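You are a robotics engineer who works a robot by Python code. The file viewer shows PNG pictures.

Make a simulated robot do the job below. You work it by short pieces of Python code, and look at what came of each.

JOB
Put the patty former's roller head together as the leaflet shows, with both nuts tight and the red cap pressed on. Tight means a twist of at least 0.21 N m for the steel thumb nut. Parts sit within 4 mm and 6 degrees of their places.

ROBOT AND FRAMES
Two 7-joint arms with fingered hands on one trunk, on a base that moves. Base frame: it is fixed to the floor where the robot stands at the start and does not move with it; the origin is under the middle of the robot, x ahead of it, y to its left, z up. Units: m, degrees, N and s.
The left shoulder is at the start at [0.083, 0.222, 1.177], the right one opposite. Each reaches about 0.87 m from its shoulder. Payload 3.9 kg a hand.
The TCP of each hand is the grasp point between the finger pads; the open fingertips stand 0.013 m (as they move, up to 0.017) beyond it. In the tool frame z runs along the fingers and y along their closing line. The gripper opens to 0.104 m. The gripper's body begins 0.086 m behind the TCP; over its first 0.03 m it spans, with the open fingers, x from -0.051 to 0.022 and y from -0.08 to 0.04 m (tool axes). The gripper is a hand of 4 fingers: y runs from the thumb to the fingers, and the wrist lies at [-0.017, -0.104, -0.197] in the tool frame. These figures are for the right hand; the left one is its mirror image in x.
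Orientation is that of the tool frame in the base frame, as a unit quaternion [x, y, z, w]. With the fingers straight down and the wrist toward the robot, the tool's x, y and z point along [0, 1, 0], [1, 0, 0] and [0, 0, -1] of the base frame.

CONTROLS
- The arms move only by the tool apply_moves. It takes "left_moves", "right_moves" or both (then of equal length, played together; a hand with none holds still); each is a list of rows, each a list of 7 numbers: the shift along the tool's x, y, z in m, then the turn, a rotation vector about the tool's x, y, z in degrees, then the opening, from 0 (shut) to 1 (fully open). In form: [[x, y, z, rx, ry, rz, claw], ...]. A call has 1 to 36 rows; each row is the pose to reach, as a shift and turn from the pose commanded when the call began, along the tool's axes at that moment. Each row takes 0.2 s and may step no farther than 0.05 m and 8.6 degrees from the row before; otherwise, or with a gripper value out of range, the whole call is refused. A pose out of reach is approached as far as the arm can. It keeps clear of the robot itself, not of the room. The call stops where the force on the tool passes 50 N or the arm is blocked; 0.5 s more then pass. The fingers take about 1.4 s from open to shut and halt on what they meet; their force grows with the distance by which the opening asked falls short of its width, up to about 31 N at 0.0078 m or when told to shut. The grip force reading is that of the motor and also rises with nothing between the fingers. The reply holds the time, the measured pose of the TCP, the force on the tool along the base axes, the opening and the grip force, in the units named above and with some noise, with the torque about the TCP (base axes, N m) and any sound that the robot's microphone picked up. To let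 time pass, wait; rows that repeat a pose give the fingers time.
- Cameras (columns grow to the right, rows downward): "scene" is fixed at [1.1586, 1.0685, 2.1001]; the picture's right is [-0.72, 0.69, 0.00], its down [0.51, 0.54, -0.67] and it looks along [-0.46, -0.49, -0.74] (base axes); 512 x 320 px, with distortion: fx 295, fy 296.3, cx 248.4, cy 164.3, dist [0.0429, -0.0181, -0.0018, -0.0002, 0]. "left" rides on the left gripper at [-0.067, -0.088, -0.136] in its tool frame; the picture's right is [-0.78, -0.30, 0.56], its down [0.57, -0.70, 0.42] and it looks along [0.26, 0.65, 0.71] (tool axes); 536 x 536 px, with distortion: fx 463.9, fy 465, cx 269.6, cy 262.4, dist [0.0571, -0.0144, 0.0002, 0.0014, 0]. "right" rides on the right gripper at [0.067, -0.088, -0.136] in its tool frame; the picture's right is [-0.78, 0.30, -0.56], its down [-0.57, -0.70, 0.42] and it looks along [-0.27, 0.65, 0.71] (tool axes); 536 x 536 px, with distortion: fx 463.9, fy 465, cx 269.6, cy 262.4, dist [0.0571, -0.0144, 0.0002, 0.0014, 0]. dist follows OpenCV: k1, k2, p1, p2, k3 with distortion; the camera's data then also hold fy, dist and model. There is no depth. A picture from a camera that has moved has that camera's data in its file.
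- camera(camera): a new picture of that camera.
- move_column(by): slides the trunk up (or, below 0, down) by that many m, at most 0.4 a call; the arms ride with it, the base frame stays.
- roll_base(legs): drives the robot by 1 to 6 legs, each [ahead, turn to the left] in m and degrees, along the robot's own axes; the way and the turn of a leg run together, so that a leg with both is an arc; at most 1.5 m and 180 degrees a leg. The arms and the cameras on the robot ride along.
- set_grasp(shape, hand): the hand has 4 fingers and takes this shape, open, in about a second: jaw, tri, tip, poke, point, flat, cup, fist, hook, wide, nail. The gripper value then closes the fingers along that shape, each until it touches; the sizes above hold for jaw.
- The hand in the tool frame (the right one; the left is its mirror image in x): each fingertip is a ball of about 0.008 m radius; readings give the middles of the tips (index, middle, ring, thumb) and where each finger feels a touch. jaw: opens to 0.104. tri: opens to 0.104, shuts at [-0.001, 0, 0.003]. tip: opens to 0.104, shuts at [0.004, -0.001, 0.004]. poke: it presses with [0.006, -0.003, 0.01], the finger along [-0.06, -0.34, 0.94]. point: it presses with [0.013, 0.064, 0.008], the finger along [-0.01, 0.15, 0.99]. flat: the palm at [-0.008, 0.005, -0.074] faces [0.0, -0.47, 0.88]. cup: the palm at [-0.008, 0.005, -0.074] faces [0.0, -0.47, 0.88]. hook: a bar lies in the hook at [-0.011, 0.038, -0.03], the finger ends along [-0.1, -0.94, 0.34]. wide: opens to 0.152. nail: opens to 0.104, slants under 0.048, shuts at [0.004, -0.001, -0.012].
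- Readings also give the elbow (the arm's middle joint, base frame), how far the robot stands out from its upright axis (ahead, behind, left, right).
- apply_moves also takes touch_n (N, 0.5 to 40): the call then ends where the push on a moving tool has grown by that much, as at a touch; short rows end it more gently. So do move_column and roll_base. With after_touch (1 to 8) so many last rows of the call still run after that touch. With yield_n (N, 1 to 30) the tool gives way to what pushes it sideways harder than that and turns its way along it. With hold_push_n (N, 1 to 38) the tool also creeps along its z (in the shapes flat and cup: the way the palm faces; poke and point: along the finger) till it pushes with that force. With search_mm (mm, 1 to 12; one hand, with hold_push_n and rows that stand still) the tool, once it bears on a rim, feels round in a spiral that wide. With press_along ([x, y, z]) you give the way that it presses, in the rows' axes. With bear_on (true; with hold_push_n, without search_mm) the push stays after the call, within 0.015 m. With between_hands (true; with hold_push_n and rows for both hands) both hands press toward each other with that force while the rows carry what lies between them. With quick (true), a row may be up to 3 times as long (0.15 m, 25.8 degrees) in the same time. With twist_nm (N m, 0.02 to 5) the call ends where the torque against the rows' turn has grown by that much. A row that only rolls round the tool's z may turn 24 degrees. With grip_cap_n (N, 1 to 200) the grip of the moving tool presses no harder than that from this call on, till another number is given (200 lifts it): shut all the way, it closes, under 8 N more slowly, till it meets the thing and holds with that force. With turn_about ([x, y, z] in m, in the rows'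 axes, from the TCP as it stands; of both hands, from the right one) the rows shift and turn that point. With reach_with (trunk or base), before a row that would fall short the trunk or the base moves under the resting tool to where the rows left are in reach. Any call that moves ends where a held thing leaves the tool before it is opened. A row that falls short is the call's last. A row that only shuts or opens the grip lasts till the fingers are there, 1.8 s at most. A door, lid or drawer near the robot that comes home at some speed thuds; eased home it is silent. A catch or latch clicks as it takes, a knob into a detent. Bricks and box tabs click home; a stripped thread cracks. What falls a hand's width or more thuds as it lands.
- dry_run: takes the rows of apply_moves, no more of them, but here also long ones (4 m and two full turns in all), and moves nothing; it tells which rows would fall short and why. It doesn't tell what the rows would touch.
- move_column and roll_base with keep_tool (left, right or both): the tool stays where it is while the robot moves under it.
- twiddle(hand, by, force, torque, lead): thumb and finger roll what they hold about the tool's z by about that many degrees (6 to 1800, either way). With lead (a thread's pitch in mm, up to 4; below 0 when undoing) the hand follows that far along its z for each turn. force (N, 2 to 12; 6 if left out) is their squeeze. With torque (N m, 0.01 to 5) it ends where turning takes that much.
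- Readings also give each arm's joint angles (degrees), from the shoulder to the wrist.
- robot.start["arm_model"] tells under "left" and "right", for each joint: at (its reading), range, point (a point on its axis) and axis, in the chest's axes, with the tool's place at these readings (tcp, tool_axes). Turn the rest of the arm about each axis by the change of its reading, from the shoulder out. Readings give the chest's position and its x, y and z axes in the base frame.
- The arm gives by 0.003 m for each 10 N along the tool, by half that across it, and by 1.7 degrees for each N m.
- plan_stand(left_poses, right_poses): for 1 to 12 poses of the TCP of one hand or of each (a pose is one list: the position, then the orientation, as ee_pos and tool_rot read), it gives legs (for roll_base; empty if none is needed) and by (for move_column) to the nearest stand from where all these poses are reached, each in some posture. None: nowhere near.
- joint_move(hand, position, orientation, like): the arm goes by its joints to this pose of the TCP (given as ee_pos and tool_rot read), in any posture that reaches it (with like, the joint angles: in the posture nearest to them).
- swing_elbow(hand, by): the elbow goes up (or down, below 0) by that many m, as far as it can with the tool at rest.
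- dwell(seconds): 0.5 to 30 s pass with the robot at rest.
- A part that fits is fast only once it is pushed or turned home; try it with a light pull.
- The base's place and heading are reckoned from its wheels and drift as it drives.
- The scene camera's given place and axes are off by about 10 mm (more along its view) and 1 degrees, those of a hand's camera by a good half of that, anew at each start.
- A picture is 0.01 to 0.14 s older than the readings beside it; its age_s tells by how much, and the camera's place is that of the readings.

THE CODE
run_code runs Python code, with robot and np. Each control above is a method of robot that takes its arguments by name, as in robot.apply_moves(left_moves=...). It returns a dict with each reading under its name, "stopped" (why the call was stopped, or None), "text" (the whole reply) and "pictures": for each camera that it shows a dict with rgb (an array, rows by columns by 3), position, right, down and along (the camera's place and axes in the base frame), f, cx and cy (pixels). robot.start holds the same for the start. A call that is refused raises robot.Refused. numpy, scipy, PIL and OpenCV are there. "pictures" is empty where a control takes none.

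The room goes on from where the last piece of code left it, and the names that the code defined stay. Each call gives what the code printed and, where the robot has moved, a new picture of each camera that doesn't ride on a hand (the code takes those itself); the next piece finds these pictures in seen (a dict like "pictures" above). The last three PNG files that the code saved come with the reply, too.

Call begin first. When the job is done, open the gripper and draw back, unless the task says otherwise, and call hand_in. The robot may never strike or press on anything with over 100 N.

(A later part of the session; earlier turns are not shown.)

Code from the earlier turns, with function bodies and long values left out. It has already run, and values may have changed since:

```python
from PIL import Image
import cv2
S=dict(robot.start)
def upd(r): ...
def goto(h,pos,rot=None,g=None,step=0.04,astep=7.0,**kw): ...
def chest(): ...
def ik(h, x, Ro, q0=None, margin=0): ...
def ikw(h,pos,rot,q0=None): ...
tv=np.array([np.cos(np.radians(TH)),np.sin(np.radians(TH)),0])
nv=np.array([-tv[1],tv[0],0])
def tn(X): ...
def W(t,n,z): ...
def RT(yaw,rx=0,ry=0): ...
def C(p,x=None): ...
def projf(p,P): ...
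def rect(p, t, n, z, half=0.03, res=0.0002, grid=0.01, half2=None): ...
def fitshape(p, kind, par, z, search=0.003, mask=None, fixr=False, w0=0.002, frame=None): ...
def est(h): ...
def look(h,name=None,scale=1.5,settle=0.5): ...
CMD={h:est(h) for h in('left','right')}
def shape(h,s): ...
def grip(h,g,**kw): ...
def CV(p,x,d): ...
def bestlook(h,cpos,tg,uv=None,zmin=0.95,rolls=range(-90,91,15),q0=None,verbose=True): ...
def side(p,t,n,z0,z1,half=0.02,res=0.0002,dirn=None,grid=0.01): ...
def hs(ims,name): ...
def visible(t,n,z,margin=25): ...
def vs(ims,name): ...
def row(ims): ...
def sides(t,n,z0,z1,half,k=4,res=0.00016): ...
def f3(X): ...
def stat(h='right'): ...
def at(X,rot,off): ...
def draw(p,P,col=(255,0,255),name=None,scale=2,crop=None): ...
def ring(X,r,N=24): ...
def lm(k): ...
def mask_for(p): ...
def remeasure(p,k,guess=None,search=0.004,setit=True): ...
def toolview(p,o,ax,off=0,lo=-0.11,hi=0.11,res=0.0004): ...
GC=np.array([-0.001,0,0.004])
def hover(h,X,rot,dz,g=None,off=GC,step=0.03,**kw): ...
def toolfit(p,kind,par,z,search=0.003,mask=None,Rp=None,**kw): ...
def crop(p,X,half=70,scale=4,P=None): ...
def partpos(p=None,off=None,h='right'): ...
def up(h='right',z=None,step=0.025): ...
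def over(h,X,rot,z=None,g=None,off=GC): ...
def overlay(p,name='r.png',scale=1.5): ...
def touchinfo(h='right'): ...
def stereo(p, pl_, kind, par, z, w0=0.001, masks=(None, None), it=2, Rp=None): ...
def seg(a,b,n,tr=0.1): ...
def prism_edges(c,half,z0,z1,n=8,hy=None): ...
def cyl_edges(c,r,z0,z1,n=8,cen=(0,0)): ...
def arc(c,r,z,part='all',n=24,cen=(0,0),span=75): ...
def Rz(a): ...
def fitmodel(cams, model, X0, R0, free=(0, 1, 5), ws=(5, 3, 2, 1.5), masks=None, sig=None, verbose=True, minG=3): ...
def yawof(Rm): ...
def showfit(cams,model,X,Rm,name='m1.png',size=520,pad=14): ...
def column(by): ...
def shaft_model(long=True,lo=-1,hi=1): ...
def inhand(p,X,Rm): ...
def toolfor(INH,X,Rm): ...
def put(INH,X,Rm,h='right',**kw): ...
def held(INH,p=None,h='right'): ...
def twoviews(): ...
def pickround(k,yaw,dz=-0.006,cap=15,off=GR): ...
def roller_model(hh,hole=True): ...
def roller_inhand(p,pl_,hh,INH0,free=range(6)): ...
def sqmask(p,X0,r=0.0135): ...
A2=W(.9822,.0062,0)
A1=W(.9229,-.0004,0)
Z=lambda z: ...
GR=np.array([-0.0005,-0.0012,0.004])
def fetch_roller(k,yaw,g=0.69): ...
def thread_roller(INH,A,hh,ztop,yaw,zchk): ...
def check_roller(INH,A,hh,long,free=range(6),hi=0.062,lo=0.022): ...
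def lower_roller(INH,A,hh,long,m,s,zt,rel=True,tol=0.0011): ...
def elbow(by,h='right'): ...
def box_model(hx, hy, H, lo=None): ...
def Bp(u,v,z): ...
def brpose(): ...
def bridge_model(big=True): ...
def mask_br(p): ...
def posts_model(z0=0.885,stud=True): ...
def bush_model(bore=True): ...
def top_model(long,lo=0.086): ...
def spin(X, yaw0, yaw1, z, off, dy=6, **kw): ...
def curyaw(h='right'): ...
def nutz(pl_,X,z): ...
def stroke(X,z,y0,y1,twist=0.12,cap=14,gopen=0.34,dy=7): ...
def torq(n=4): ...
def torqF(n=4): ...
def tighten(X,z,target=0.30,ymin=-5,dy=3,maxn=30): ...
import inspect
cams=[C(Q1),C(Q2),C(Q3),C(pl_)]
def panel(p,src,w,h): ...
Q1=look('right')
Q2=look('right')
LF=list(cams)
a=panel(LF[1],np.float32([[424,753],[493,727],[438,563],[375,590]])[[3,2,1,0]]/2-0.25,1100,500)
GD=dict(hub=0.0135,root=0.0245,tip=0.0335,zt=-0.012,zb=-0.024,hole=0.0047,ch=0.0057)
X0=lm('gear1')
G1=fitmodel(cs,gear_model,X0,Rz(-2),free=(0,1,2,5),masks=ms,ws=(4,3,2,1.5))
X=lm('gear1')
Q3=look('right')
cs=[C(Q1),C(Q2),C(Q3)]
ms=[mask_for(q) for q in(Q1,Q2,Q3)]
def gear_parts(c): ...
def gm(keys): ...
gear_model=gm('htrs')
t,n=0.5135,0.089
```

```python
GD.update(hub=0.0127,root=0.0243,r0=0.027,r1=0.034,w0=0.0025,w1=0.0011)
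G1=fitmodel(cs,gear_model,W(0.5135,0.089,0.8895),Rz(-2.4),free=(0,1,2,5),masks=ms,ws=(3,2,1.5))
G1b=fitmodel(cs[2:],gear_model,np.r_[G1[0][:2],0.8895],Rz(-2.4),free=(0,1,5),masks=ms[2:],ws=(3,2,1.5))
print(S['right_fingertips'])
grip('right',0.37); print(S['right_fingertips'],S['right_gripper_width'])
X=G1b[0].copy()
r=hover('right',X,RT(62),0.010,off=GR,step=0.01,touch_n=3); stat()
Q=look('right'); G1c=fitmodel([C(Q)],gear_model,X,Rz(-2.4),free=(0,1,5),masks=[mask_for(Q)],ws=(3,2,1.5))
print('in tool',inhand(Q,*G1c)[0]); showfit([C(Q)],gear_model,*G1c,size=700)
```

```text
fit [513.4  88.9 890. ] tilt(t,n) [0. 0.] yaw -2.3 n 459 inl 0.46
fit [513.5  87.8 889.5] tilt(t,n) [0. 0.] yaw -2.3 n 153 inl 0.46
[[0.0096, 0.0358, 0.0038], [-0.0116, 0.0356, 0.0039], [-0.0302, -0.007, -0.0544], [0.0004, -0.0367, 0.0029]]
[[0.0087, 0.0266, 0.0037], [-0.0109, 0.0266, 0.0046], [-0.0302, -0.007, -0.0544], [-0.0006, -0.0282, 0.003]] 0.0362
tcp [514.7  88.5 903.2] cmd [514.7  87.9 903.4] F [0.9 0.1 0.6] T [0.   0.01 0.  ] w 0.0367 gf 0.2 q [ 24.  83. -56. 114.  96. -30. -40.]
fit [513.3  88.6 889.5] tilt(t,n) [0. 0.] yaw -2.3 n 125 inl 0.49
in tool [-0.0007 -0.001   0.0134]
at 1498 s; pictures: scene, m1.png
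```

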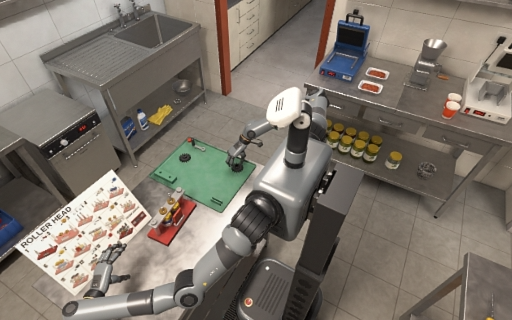

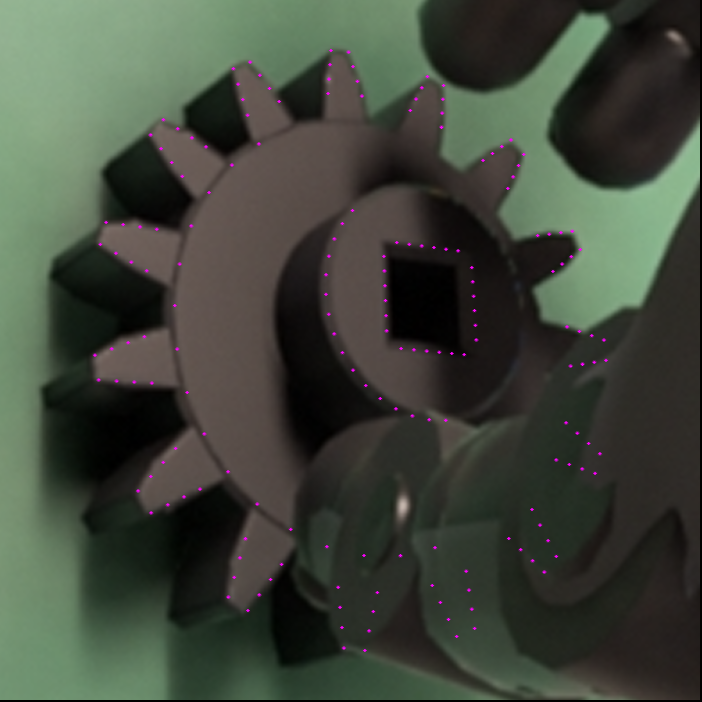

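```python
GD.update(hub=0.013,root=0.0247)
X=G1c[0].copy()
r=hover('right',X,RT(62),-0.0045,off=GR,step=0.002,touch_n=1.5); stat(); print(r['stopped'],touchinfo())
if r['stopped']:
    goto('right',est('right')[0]+[0,0,0.0012],step=0.002); stat()
pb=look('right')
Gb=fitmodel([C(pb)],gear_model,X,Rz(-2.4),free=(0,1,5),masks=[mask_for(pb)],ws=(3,2,1.5)); print('in tool',inhand(pb,*Gb)[0])
grip('right',0.0,grip_cap_n=15); upd(robot.dwell(seconds=1)); stat(); print(touchinfo(),S['right_fingertips'])
goto('right',CMD['right'][0]+[0,0,0.03],step=0.008); stat()
p=look('right')
IN=inhand(pb,*Gb); Xh,Rh=held(IN,p)
Gh=fitmodel([C(p)],gear_model,Xh,Rh,free=(0,1,5),masks=[mask_for(p)],ws=(4,3,2,1.5)); print(inhand(p,*Gh)[0])
Gh2=fitmodel([C(p)],gear_model,*Gh,free=(0,1,2,3,4,5),masks=[mask_for(p)],ws=(2,1.5)); print(inhand(p,*Gh2)[0])
hs([showfit([C(pb)],gear_model,*Gb,size=600,name=None)[0],showfit([C(p)],gear_model,*Gh,size=600,name=None)[0]],'a.png')
```

```text
STOP: stopped in row 8 (right hand): the force on the tool changed by as much as was asked; the commanded pose now lies on the row's line, as far along as the tool got
tcp [513.3  88.7 891.5] cmd [513.3  88.7 891.5] F [1.1 0.6 0.5] T [-0.04  0.    0.  ] w 0.0371 gf 0.2 q [ 23.  81. -56. 112.  96. -29. -42.]
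stopped in row 8 (right hand): the force on the tool changed by as much as was asked; the commanded pose now lies on the row's line, as far along as the tool got ['right_fingertips: [[0.0087, 0.0266, 0.0037], [-0.0109, 0.0266, 0.0046], [-0.0302, -0.007, -0.0544], [-0.0006, -0.0282, 0.003]]', 'right_touch: [-, -, -, [0.0033, -0.0316, 0.0129]]']
tcp [514.3  88.8 892. ] cmd [513.6  88.7 892.5] F [0.4 0.6 0.7] T [ 0.01 -0.01 -0.03] w 0.0371 gf 0.0 q [ 23.  81. -56. 112.  95. -29. -41.]
fit [513.   88.2 889.5] tilt(t,n) [0. 0.] yaw -2.3 n 93 inl 0.61
in tool [-0.0008 -0.0009  0.0023]
tcp [514.5  88.6 892.1] cmd [513.8  88.7 892.3] F [-0.  -0.1 -0.3] T [-0.05 -0.01  0.02] w 0.0173 gf 10.6 q [ 23.  81. -56. 112.  96. -29. -41.]
['right_fingertips: [[0.0082, 0.0169, 0.004], [-0.011, 0.0158, 0.0035], [-0.0301, -0.0053, -0.0644], [0.0, -0.0188, 0.0029]]', 'right_touch: [[0.0056, 0.0119, 0.0045], [-0.0078, 0.0112, 0.0038], -, [0.0004, -0.012, 0.0033]]'] [[0.0082, 0.0169, 0.004], [-0.011, 0.0158, 0.0035], [-0.0301, -0.0053, -0.0644], [0.0, -0.0188, 0.0029]]
tcp [515.   88.8 922.2] cmd [514.2  88.7 922.3] F [ 0.4  0.4 -1.1] T [ 0.02 -0.01  0.04] w 0.0172 gf 11.0 q [ 24.  85. -54. 116.  97. -30. -39.]
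fit [514.7  87.4 919.8] tilt(t,n) [0. 0.] yaw -2.5 n 88 inl 0.59
[-0.0008  0.0007  0.0023]
fit [513.8  88.8 922. ] tilt(t,n) [ 1.3 -0.7] yaw -3.3 n 87 inl 0.62
[ 0.     -0.0007  0.    ]
at 1508 s; pictures: scene, a.png
```

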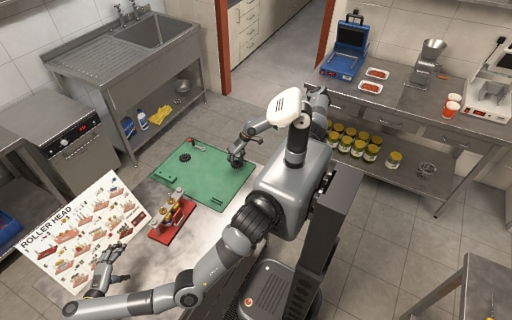

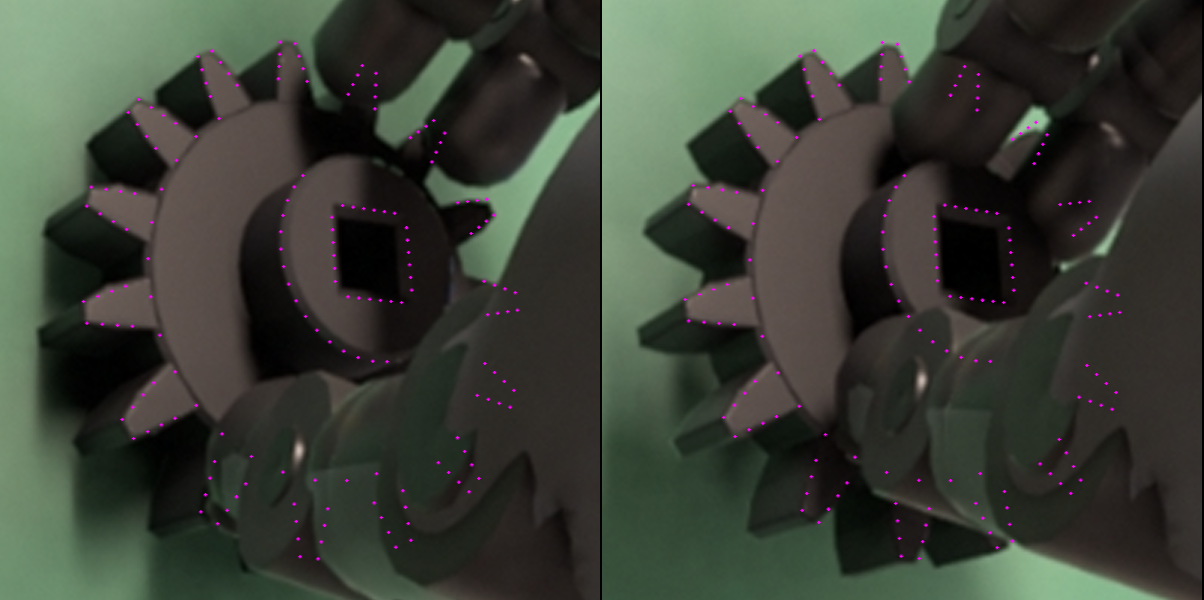

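```python
INH=inhand(p,*Gh)
upd(robot.dwell(seconds=3)); p2=look('right')
G2=fitmodel([C(p2)],gear_model,*held(INH,p2),free=(0,1,5),masks=[mask_for(p2)],ws=(3,2,1.5)); print(inhand(p2,*G2)[0],S['right_gripper_width'])
X=Gh[0]
goto('right',W(0.56,0.06,0.93),RT(35),step=0.02,astep=5); stat()
goto('right',W(0.68,0.03,0.95),RT(0),step=0.02,astep=5); stat()
p2=look('right')
G2=fitmodel([C(p2)],gear_model,*held(INH,p2),free=(0,1,5),masks=[mask_for(p2)],ws=(3,2,1.5)); print(inhand(p2,*G2)[0],S['right_gripper_width'],touchinfo())
showfit([C(p2)],gear_model,*G2,size=600)
```

```text
fit [514.6  87.4 920.4] tilt(t,n) [-0.  0.] yaw -1.8 n 85 inl 0.61
[-0.001   0.0005  0.0023] 0.0172
tcp [559.7  59.8 930.3] cmd [559.9  59.9 930.1] F [-0.   0.9 -0.9] T [-0.04  0.02 -0.01] w 0.0172 gf 10.4 q [ 14.  76. -50. 120.  42. -33.  26.]
tcp [679.1  30.1 949.3] cmd [679.7  30.  949.8] F [-0.2  0.7 -0.9] T [-0.01 -0.02  0.  ] w 0.0175 gf 10.3 q [ 19.  43. -52. 117.   8. -74.  66.]
fit [677.9  29.9 946.9] tilt(t,n) [0.2 0.1] yaw -65.8 n 88 inl 0.47
[-0.0012  0.0002  0.0023] 0.0175 ['right_fingertips: [[0.0087, 0.0158, 0.0032], [-0.011, 0.0158, 0.0035], [-0.0304, -0.0037, -0.0639], [0.0002, -0.0191, 0.0033]]', 'right_touch: [[0.0064, 0.0105, 0.0047], [-0.008, 0.0109, 0.0042], -, [0.0002, -0.0134, 0.0025]]']
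at 1518 s; pictures: scene, m1.png
```

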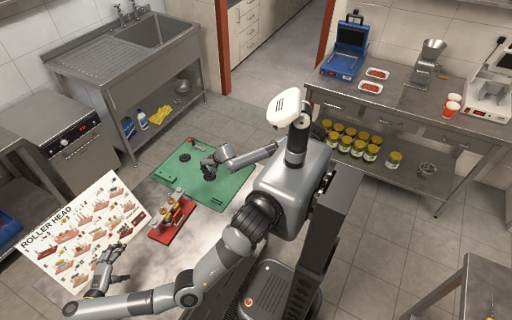

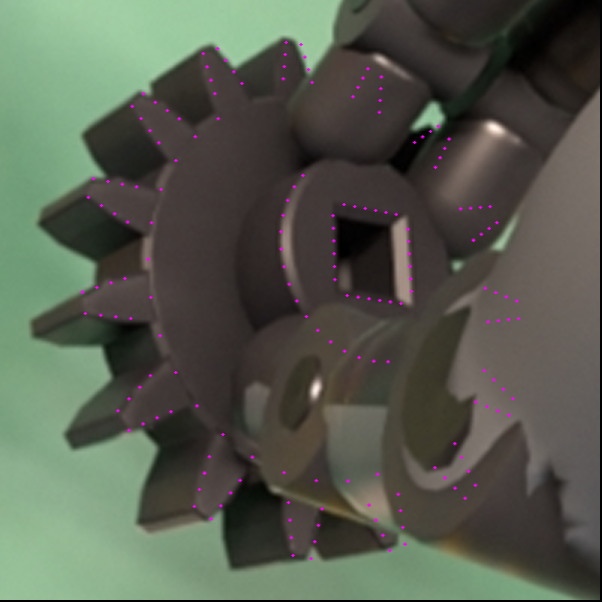

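```python
A2=W(0.9818,0.0061,0); A1=W(0.9232,0.0,0)
goto('right',W(0.76,0.02,1.085),RT(-10),step=0.025); stat()
Rg=Rz(-82.2)
put(INH,np.r_[A2[:2],1.085],Rg,step=0.025); stat()
put(INH,np.r_[A2[:2],1.046],Rg,step=0.01); stat()
p,pl_=twoviews()
Xh,Rh=held(INH,p)
Gs=fitmodel([C(p),C(pl_)],gear_model,Xh,Rh,free=(0,1,2,5),masks=[mask_for(p),None],ws=(3,2,1.5)); print(f3(Xh),inhand(p,*Gs)[0])
ims=showfit([C(p),C(pl_)],gear_model,*Gs,size=700,pad=30)
hs([p['rgb'],pl_['rgb']],'a.png')
```

```text
tcp [ 760.3   20.  1085.4] cmd [ 760.1   20.  1085.1] F [-0.1  1.2 -0.9] T [-0.01 -0.01 -0.02] w 0.0184 gf 10.6 q [  37.   27.  -49.  118.   12. -104.   72.]
tcp [ 983.5    6.4 1087. ] cmd [ 983.     6.4 1087.2] F [-1.1  0.3  0. ] T [ 0.03 -0.03  0.01] w 0.0179 gf 10.6 q [  71.   -0.  -69.   77.   30. -102.  100.]
tcp [ 983.     5.6 1048.1] cmd [ 982.9    6.2 1048.2] F [ 0.6 -0.1 -0.2] T [-0.02 -0.02 -0.02] w 0.0182 gf 10.6 q [ 68.  -1. -72.  74.  27. -98. 101.]
fit [ 981.7    4.8 1045.9] tilt(t,n) [ 0.1 -0.1] yaw -81.7 n 261 inl 0.52
[ 981.8    4.6 1045.8] [-0.001   0.0005  0.0022]
at 1527 s; pictures: scene, m1.png, a.png
```

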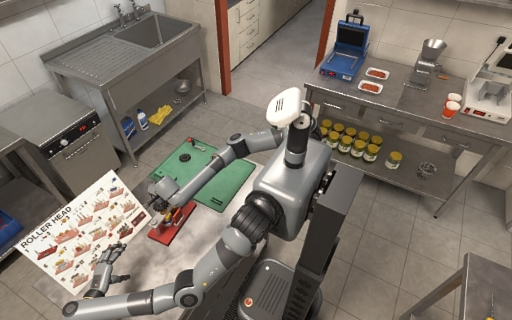

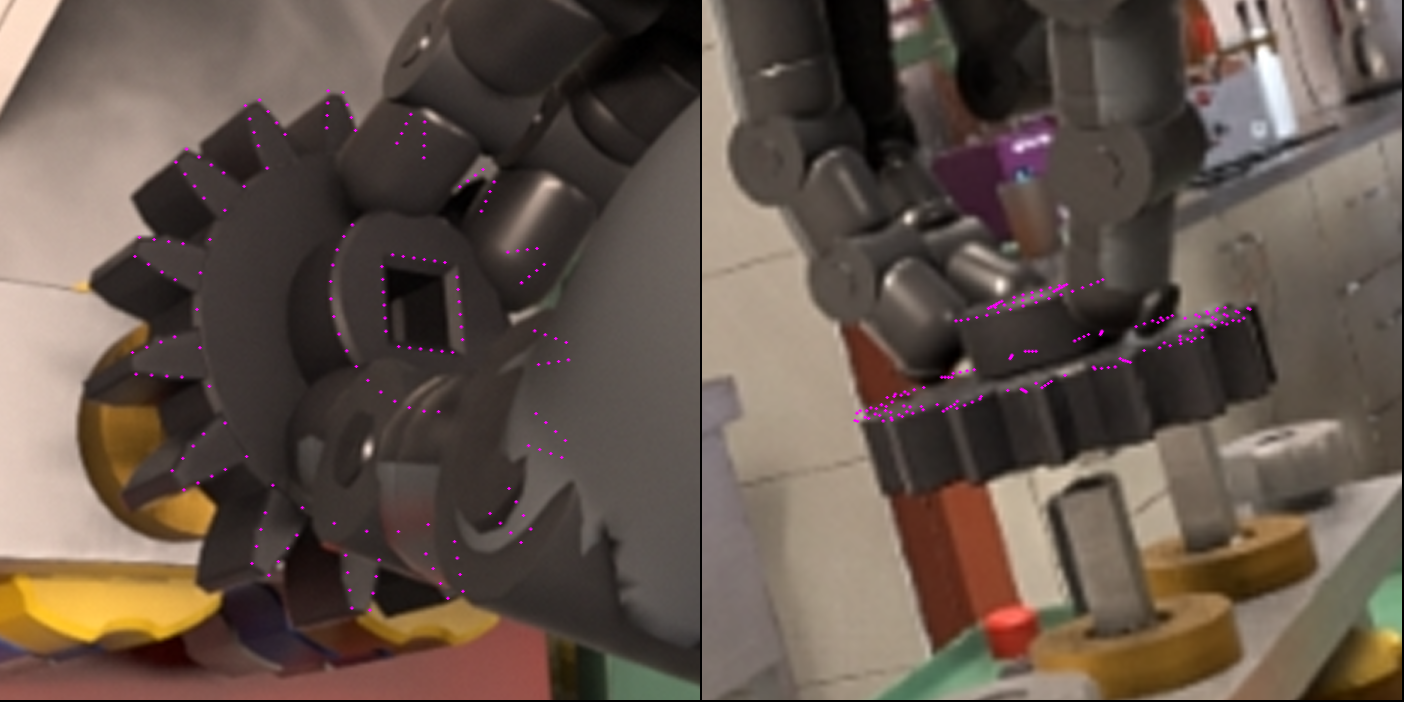

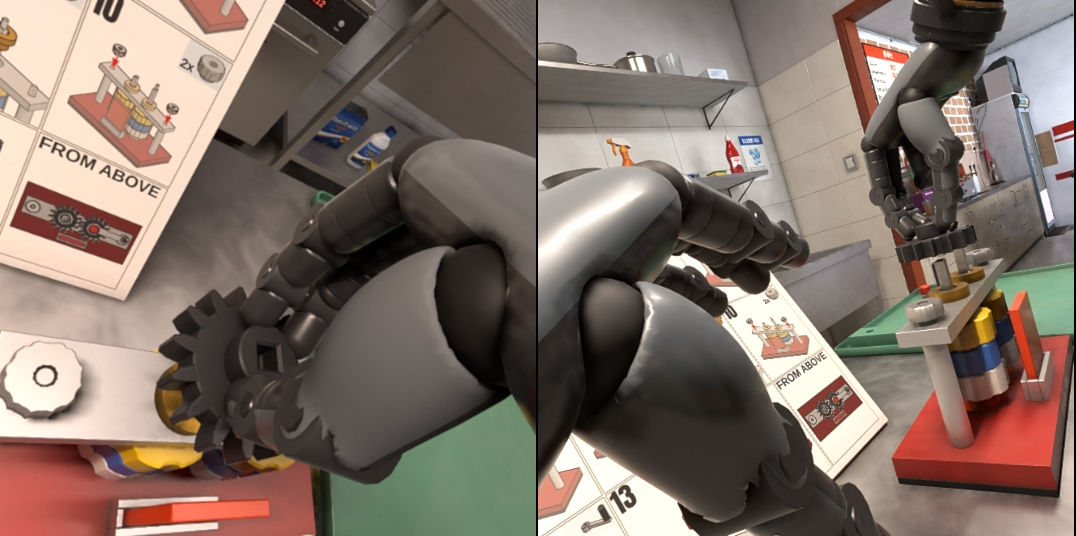

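```python
r=fitshape(C(p),'c',[1.0469,0.0136,0.0035],0.9938,0.003,mask_for(p)); print(r and (r['par']*1000,r['inl']))
for q in LF[:3]:
    r=fitshape(q,'c',[1.0469,0.0136,0.0035],0.9938,0.003,None); print('nut',r and (r['par']*1000,r['inl']))
    r=fitshape(q,'c',[0.982,0.006,0.016],0.9885,0.003,None); print('bush',r and (r['par']*1000,r['inl']))
    r=fitshape(q,'s',[0.982,0.006,0.0035,8],1.014,0.003,None); print('sq',r and (r['par']*1000,r['inl']))
hs([side(C(pl_),.9818,.0061,0.98,1.06,half=0.045,res=0.00012),rect(C(p),1.01,0.01,0.9885,half=0.055,res=0.00015,half2=0.04)],'a.png')
```

```text
(array([1046.0835,   14.0112,    3.5738]), np.float64(0.828125))
nut None
bush (array([981.4798,   6.8184,  16.8474]), np.float64(0.9375))
sq (array([ 981.8453,    6.977 ,    3.0503, 8259.8147]), np.float64(0.984375))
nut (array([1045.546 ,   13.9252,    3.538 ]), np.float64(0.828125))
bush (array([980.9355,   6.6938,  16.8447]), np.float64(0.9375))
sq (array([ 981.2982,    6.8831,    3.0682, 8906.6102]), np.float64(0.96875))
nut (array([1046.1662,   14.5959,    3.7453]), np.float64(0.75))
bush (array([979.469 ,   7.5066,  16.813 ]), np.float64(0.921875))
sq (array([ 979.6798,    7.7414,    2.8902, 9502.93  ]), np.float64(0.984375))
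at 1527 s; pictures: a.png
```

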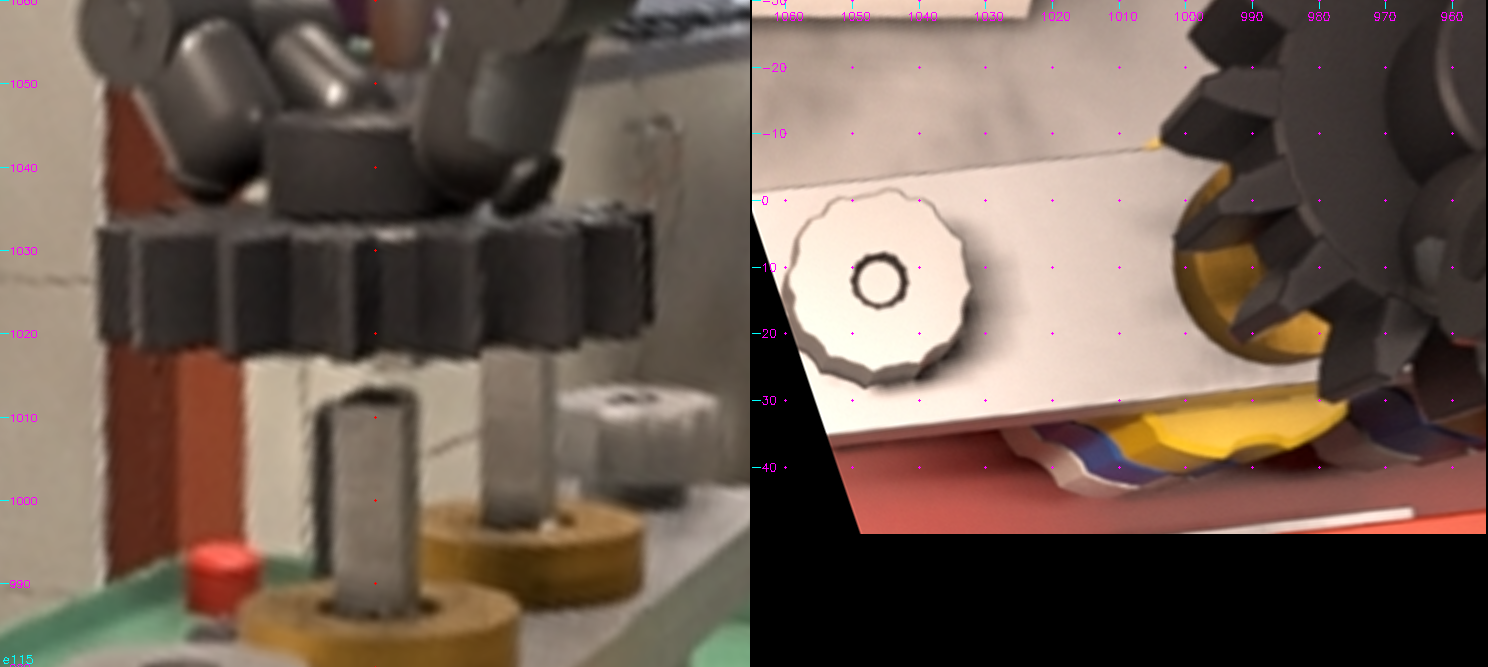

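```python
print(f3(C(p)['position']))
def gearmask(p,X,Rm):
    m=mask_for(p); cp=C(p); a=np.linspace(0,2*np.pi,60)
    P=np.vstack([np.c_[0.0345*np.cos(a),0.0345*np.sin(a),0*a+z] for z in(-0.012,-0.027)]); uv=projf(cp,X+Rm.apply(P))
    cv2.fillConvexPoly(m,cv2.convexHull(uv.astype('i4')),0); return m
def bm(c): 
    E=[arc(c,0.0169,0,'near',90,span=100),arc(c,0.0169,-0.0103,'near',90,span=75)]; return np.vstack([e[0] for e in E]),np.vstack([e[1] for e in E])
Bf=fitmodel([C(p)],bm,W(0.9815,0.006,0.9885),Rz(0),free=(0,1),ws=(4,3,2,1.5),masks=[mask_for(p)])
Gr=fitmodel([C(p)],gear_model,*Gs,free=(0,1,5),masks=[mask_for(p)],ws=(2,1.5))
showfit([C(p)],bm,*Bf,size=700)
```

```text
[1072.8   67.4 1183.2]
fit [981.3   5.6 988.5] tilt(t,n) [0. 0.] yaw 0.0 n 85 inl 0.65
fit [ 981.7    4.8 1045.9] tilt(t,n) [ 0.1 -0.1] yaw -81.6 n 88 inl 0.61
at 1527 s; pictures: m1.png
```

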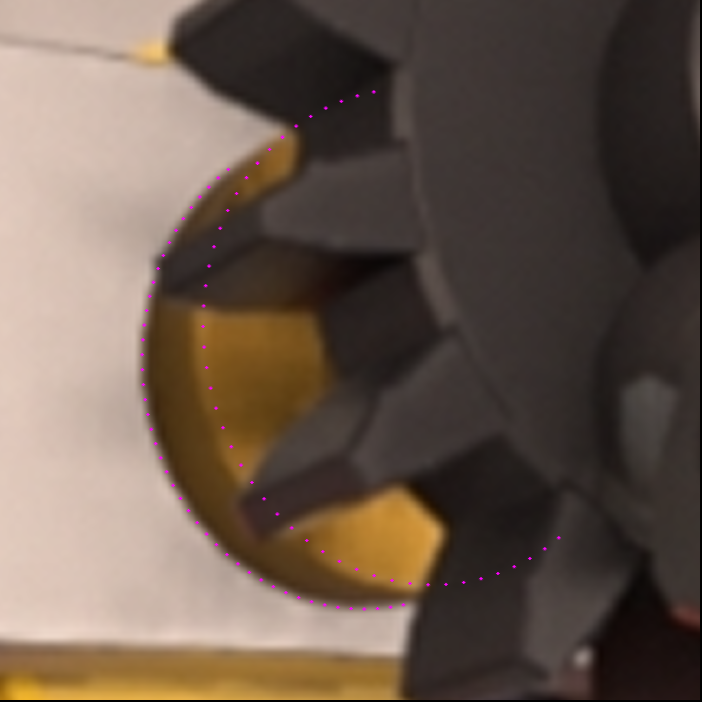

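```python
tg=W(0.9817,0.0066,1.034)
r=put(INH,tg,Rz(-82.2),step=0.0015,touch_n=2); stat(); print(r['stopped'],f3(held(INH)[0]))
p,pl_=twoviews()
hs([side(C(pl_),.9818,.0061,0.98,1.06,half=0.045,res=0.00015),crop(p,held(INH,p)[0],half=90,scale=3)],'a.png')
```

```text
tcp [ 983.2    6.3 1035.8] cmd [ 982.8    6.8 1036.1] F [-1.1 -0.5  0.5] T [0.01 0.01 0.  ] w 0.0178 gf 10.3 q [ 68.  -1. -74.  73.  28. -97. 102.]
None [ 982.2    5.9 1033.5]
at 1531 s; pictures: scene, a.png
```

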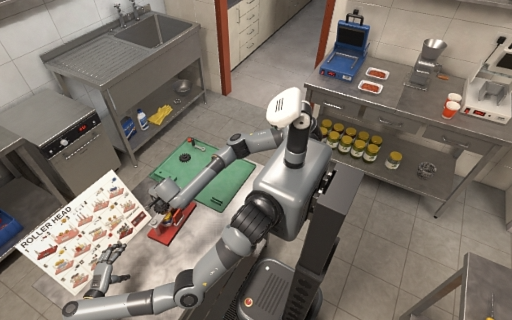

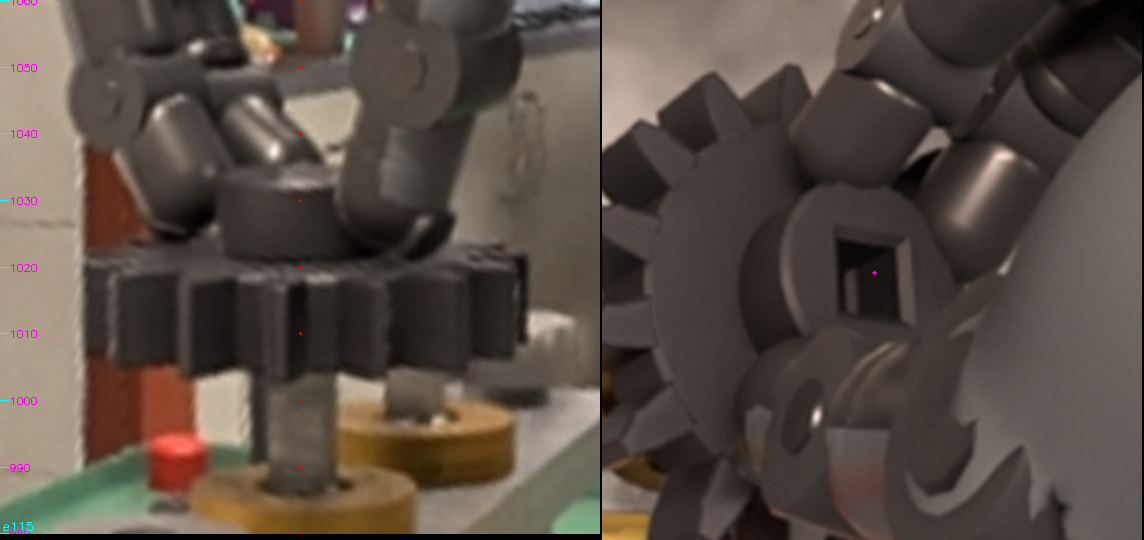

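```python
tg=W(0.9815,0.0062,1.0115)
r=put(INH,tg,Rz(-82.2),step=0.002,touch_n=3); stat(); print(r['stopped'],f3(held(INH)[0]),touchinfo())
p,pl_=twoviews()
hs([side(C(pl_),.9818,.0061,0.97,1.06,half=0.045,res=0.00015),crop(p,held(INH,p)[0],half=90,scale=3)],'a.png')
```

```text
tcp [ 982.2    6.3 1014.9] cmd [ 982.4    6.5 1014.1] F [ 0.3 -0.9  1. ] T [ 0.    0.   -0.01] w 0.0177 gf 9.9 q [ 66.  -2. -75.  71.  27. -94. 103.]
None [ 981.2    5.9 1012.6] ['right_fingertips: [[0.0077, 0.016, 0.0042], [-0.0114, 0.0152, 0.0031], [-0.0304, -0.0037, -0.0639], [-0.0001, -0.0187, 0.0025]]', 'right_touch: [[0.0055, 0.0108, 0.0038], [-0.0091, 0.0104, 0.0041], -, [-0.0011, -0.013, 0.0033]]']
at 1537 s; pictures: scene, a.png
```

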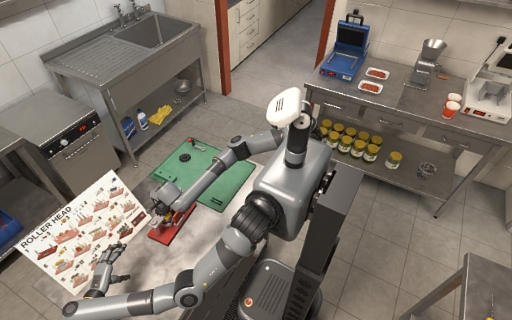

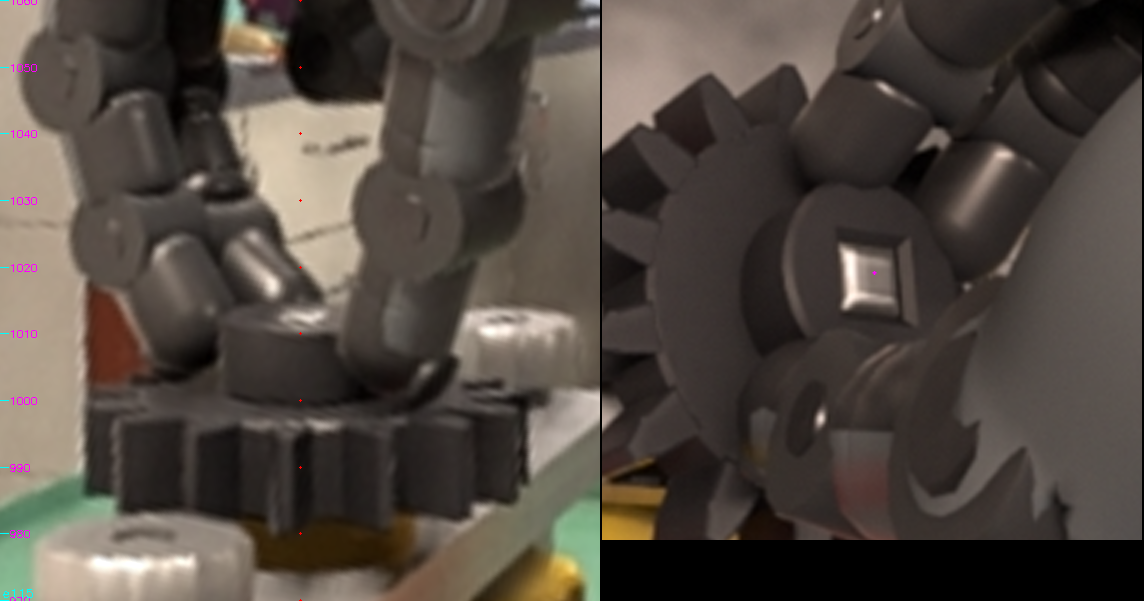

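```python
grip('right',0.36); stat()
up('right',1.06,step=0.01); p=look('right')
up('right',1.10,step=0.02); goto('right',W(0.94,0.0,1.10),RT(20),step=0.03); Q1=look('right'); pl_=look('left',settle=0)
cs=[C(p),C(Q1),C(pl_)]
GA=fitmodel(cs,gear_model,W(0.9817,0.006,1.0125),Rz(-82.2),free=(0,1,2,5),masks=[mask_for(p),mask_for(Q1),None],ws=(3,2,1.5))
showfit(cs,gear_model,*GA,size=500,pad=25)
hs([side(C(pl_),.9818,.0061,0.97,1.06,half=0.045,res=0.00015),Q1['rgb']],'a.png')
```

```text
tcp [ 981.8    6.3 1014.3] cmd [ 982.2    6.4 1014.2] F [ 0.1 -0.6  0.8] T [-0.   -0.04  0.  ] w 0.036 gf 0.1 q [ 66.  -2. -75.  71.  27. -94. 103.]
fit [ 980.9    5.9 1011.7] tilt(t,n) [0. 0.] yaw -81.4 n 492 inl 0.48
at 1545 s; pictures: scene, m1.png, a.png
```

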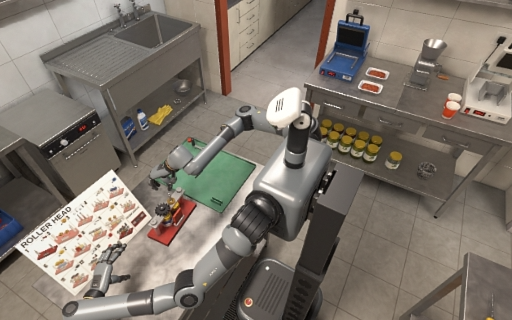

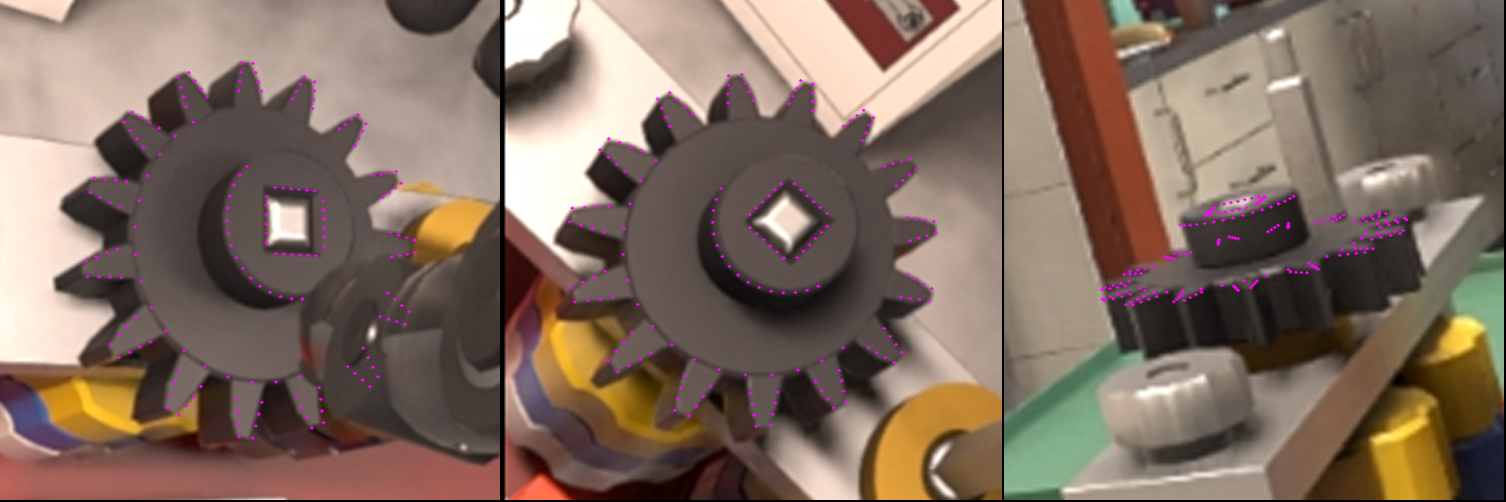

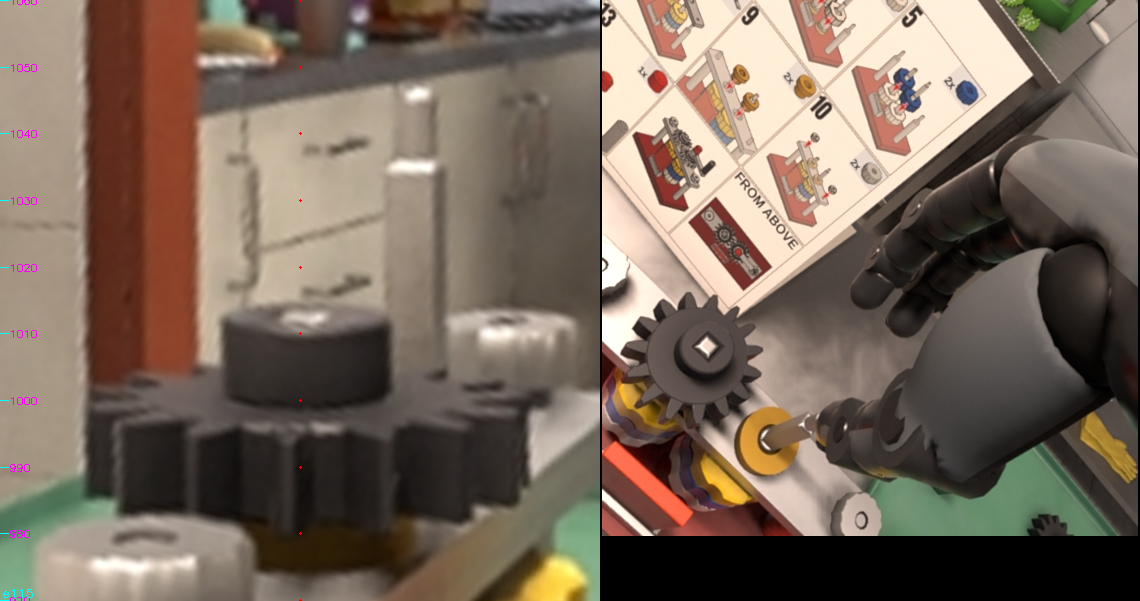

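```python
X=lm('gear2'); q0=S['right_joint angles']
c0=np.array(S['chest position'])
def ikc(h,pos,rot,zc,q0):
    c,Cc=chest(); c=c.copy(); c[2]=zc; return ik(h,Cc.T@(np.array(pos)-c),Cc.T@rot.as_matrix(),q0)
for zc in(1.33,1.27,1.22):
    print(zc,[(yw,)+tuple(np.round([a[1]*1000,a[2]],1)) for yw in(-30,-10,10,30,50,70,90) for a in[ikc('right',at(X,RT(yw),GC),RT(yw),zc,[50,30,-60,70,20,-60,60])]])
```

```text
1.33 [(-30, np.float64(0.0), np.float64(38.9)), (-10, np.float64(0.2), np.float64(47.4)), (10, np.float64(0.0), np.float64(46.9)), (30, np.float64(0.3), np.float64(37.6)), (50, np.float64(13378.2), np.float64(18.7)), (70, np.float64(35925.3), np.float64(18.7)), (90, np.float64(58438.2), np.float64(18.7))]
1.27 [(-30, np.float64(0.2), np.float64(48.2)), (-10, np.float64(1.2), np.float64(56.4)), (10, np.float64(0.0), np.float64(55.3)), (30, np.float64(0.8), np.float64(53.1)), (50, np.float64(4.1), np.float64(28.3)), (70, np.float64(21677.9), np.float64(18.7)), (90, np.float64(44993.8), np.float64(18.7))]
1.22 [(-30, np.float64(0.3), np.float64(43.3)), (-10, np.float64(0.1), np.float64(53.2)), (10, np.float64(0.1), np.float64(59.4)), (30, np.float64(0.0), np.float64(60.2)), (50, np.float64(1.5), np.float64(44.0)), (70, np.float64(12750.6), np.float64(18.7)), (90, np.float64(36540.4), np.float64(18.7))]
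at 1545 s; pictures: none, as the robot has not moved
```

```python
goto('right',W(0.76,-0.06,1.10),RT(10),step=0.035)
column(1.26-S['chest position'][2]); stat(); stat('left')
grip('right',0.55)
over('right',X,RT(0),z=1.02); stat()
hover('right',X,RT(-5),0.06,step=0.025); Q1=look('right'); stat()
hover('right',X,RT(35),0.05,step=0.02); Q2=look('right'); stat()
t,n=tn(X)[:2]
hs([Q1['rgb'],Q2['rgb']],'a.png')
vs([row([rect(C(q),t,n,z,half=0.04,res=0.0002,grid=0.01) for z in (0.8775,0.8895)]) for q in(Q1,Q2)],'b.png')
cs=[C(Q1),C(Q2)]; ms=[mask_for(Q1),mask_for(Q2)]
for yw in(60,150,-120,-30):
    g_=fitmodel(cs,gear_model,X,Rz(yw),free=(0,1,2,5),masks=ms,ws=(4,3,2,1.5))
g_=fitmodel(cs,gm('s'),X,Rz(60),free=(0,1,2,5),masks=ms,ws=(3,2,1.5))
```

```text
chest [0.6049, 0.7506, 1.2599] elbows [1223.2  398.5 1072.5] [ 420.1  210.1 1247.5]
tcp [ 761.1  -60.5 1100.7] cmd [ 761.1  -60.5 1100.7] F [ 0.1 -0.   0.3] T [-0.05  0.01  0.  ] w 0.0358 gf 0.0 q [ 71.  52. -64. 112.  51. -77.  67.]
tcp [1237.9   61.7 1023.3] cmd [1237.9   61.7 1023.3] F [-0.4 -0.3 -0.3] T [0.   0.   0.02] w 0.096 gf 0.1 q [  14.   43.   32.   66.  116. -104.  -57.]
tcp [ 608.2 -203.7 1019.7] cmd [ 608.1 -205.5 1019.9] F [ 0.4 -0.5 -0.1] T [0.02 0.   0.  ] w 0.0573 gf 0.1 q [ 66.  48. -64.  77.  54. -60.  49.]
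tcp [ 608.2 -206.1  951.1] cmd [ 608.2 -206.3  952. ] F [ 0.7  0.1 -1. ] T [ 0.02 -0.01  0.04] w 0.0573 gf 0.1 q [ 63.  44. -69.  72.  46. -55.  58.]
tcp [ 608.7 -205.6  941.4] cmd [ 608.1 -205.6  942. ] F [-0.1 -0.2  0.2] T [0.07 0.01 0.01] w 0.0573 gf 0.0 q [ 64.  44. -65.  62.  83. -45.  -6.]
fit [ 607.7 -206.2  890.6] tilt(t,n) [0. 0.] yaw 60.8 n 253 inl 0.42
fit [ 605.7 -208.2  885.4] tilt(t,n) [0. 0.] yaw 150.1 n 235 inl 0.37
fit [ 607.8 -206.   891. ] tilt(t,n) [0. 0.] yaw -119.0 n 315 inl 0.58
fit [ 607.7 -206.1  891. ] tilt(t,n) [0. 0.] yaw -31.9 n 251 inl 0.51
fit [ 607.1 -206.2  886.9] tilt(t,n) [0. 0.] yaw 60.8 n 30 inl 0.93
at 1558 s; pictures: scene, a.png, b.png
```

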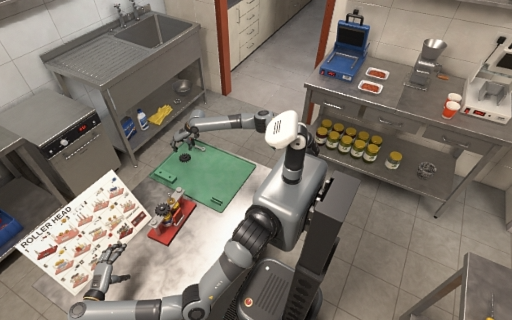

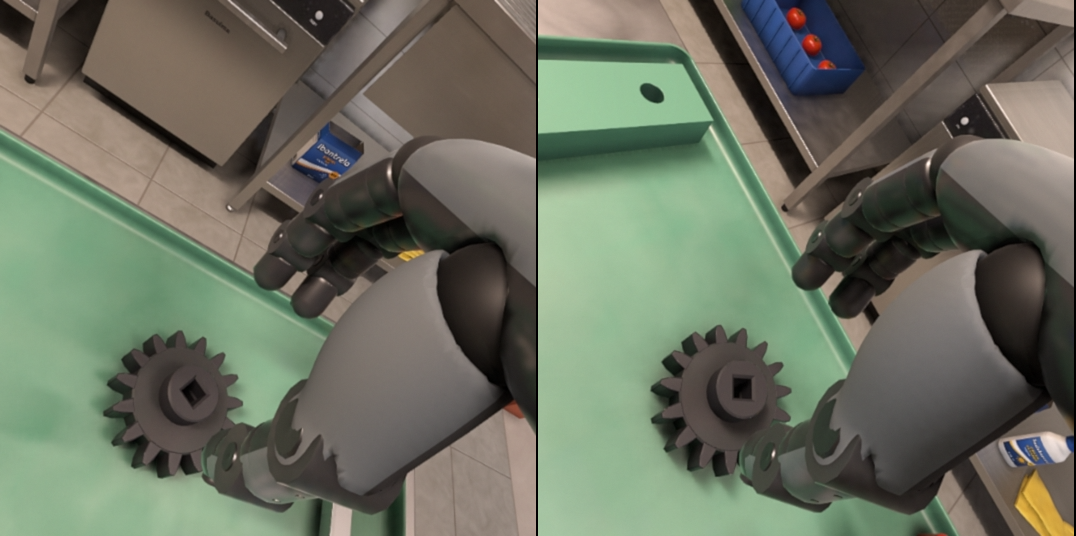

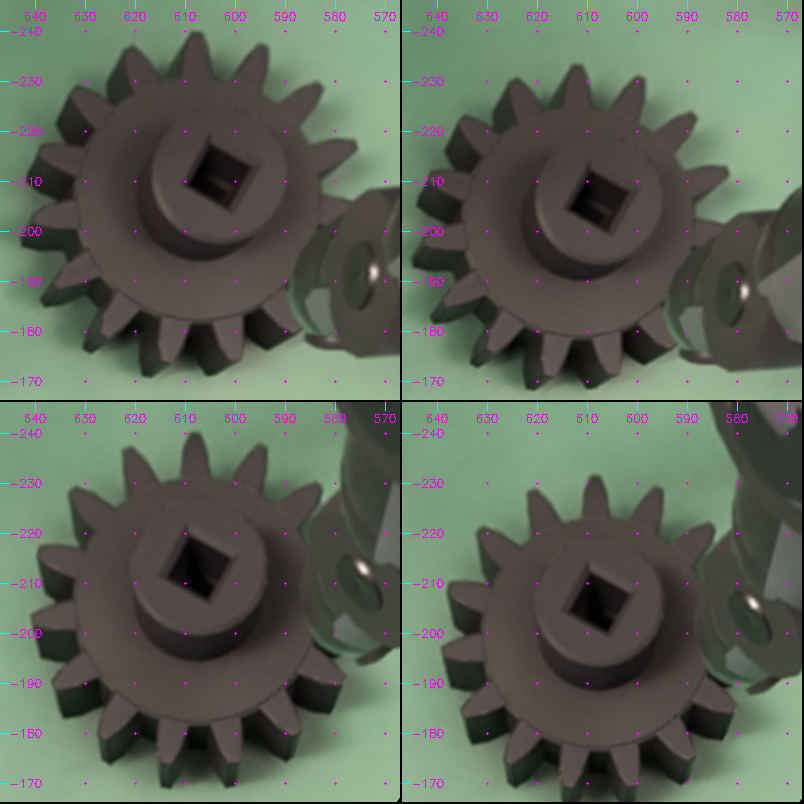

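```python
X=W(0.6075,-0.2062,0.8895); yg=-119; yh=-10
grip('right',0.37)
r=hover('right',X,RT(yh),0.03,off=GR,step=0.015); 
r=hover('right',X,RT(yh),0.010,off=GR,step=0.01,touch_n=3); stat()
Q=look('right'); Gc=fitmodel([C(Q)],gear_model,X,Rz(yg),free=(0,1,5),masks=[mask_for(Q)],ws=(3,2,1.5))
print('in tool',inhand(Q,*Gc)[0]); X=Gc[0].copy()
r=hover('right',X,RT(yh),-0.0045,off=GR,step=0.002,touch_n=1.5); stat(); print(r['stopped'],touchinfo())
pb=look('right')
Gb=fitmodel([C(pb)],gear_model,X,Rz(yg),free=(0,1,5),masks=[mask_for(pb)],ws=(3,2,1.5)); print('in tool',inhand(pb,*Gb)[0])
showfit([C(Q),C(pb)],gear_model,*Gb,size=600)
```

```text
tcp [ 606.4 -206.3  902.8] cmd [ 607.4 -207.1  903.3] F [0.5 1.1 0.4] T [-0.01  0.06 -0.02] w 0.0372 gf 0.1 q [ 60.  39. -71.  66.  42. -53.  65.]
fit [ 606.8 -206.4  889.5] tilt(t,n) [0. 0.] yaw -118.8 n 123 inl 0.53
in tool [ 0.     -0.0003  0.014 ]
tcp [ 607.6 -208.3  890.6] cmd [ 607.2 -207.9  889.5] F [-0.3 -0.3  1.9] T [0.   0.01 0.02] w 0.0372 gf 0.0 q [ 60.  38. -72.  63.  41. -51.  65.]
None ['right_fingertips: [[0.0087, 0.0272, 0.0042], [-0.011, 0.0267, 0.0038], [-0.0298, -0.0077, -0.0544], [-0.0001, -0.0276, 0.0033]]', 'right_touch: [-, [-0.0072, 0.0249, 0.013], -, [0.0012, -0.031, 0.012]]']
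fit [ 606.8 -206.3  889.5] tilt(t,n) [0. 0.] yaw -118.4 n 95 inl 0.58
in tool [-0.0007 -0.0012  0.0016]
at 1568 s; pictures: scene, m1.png
```

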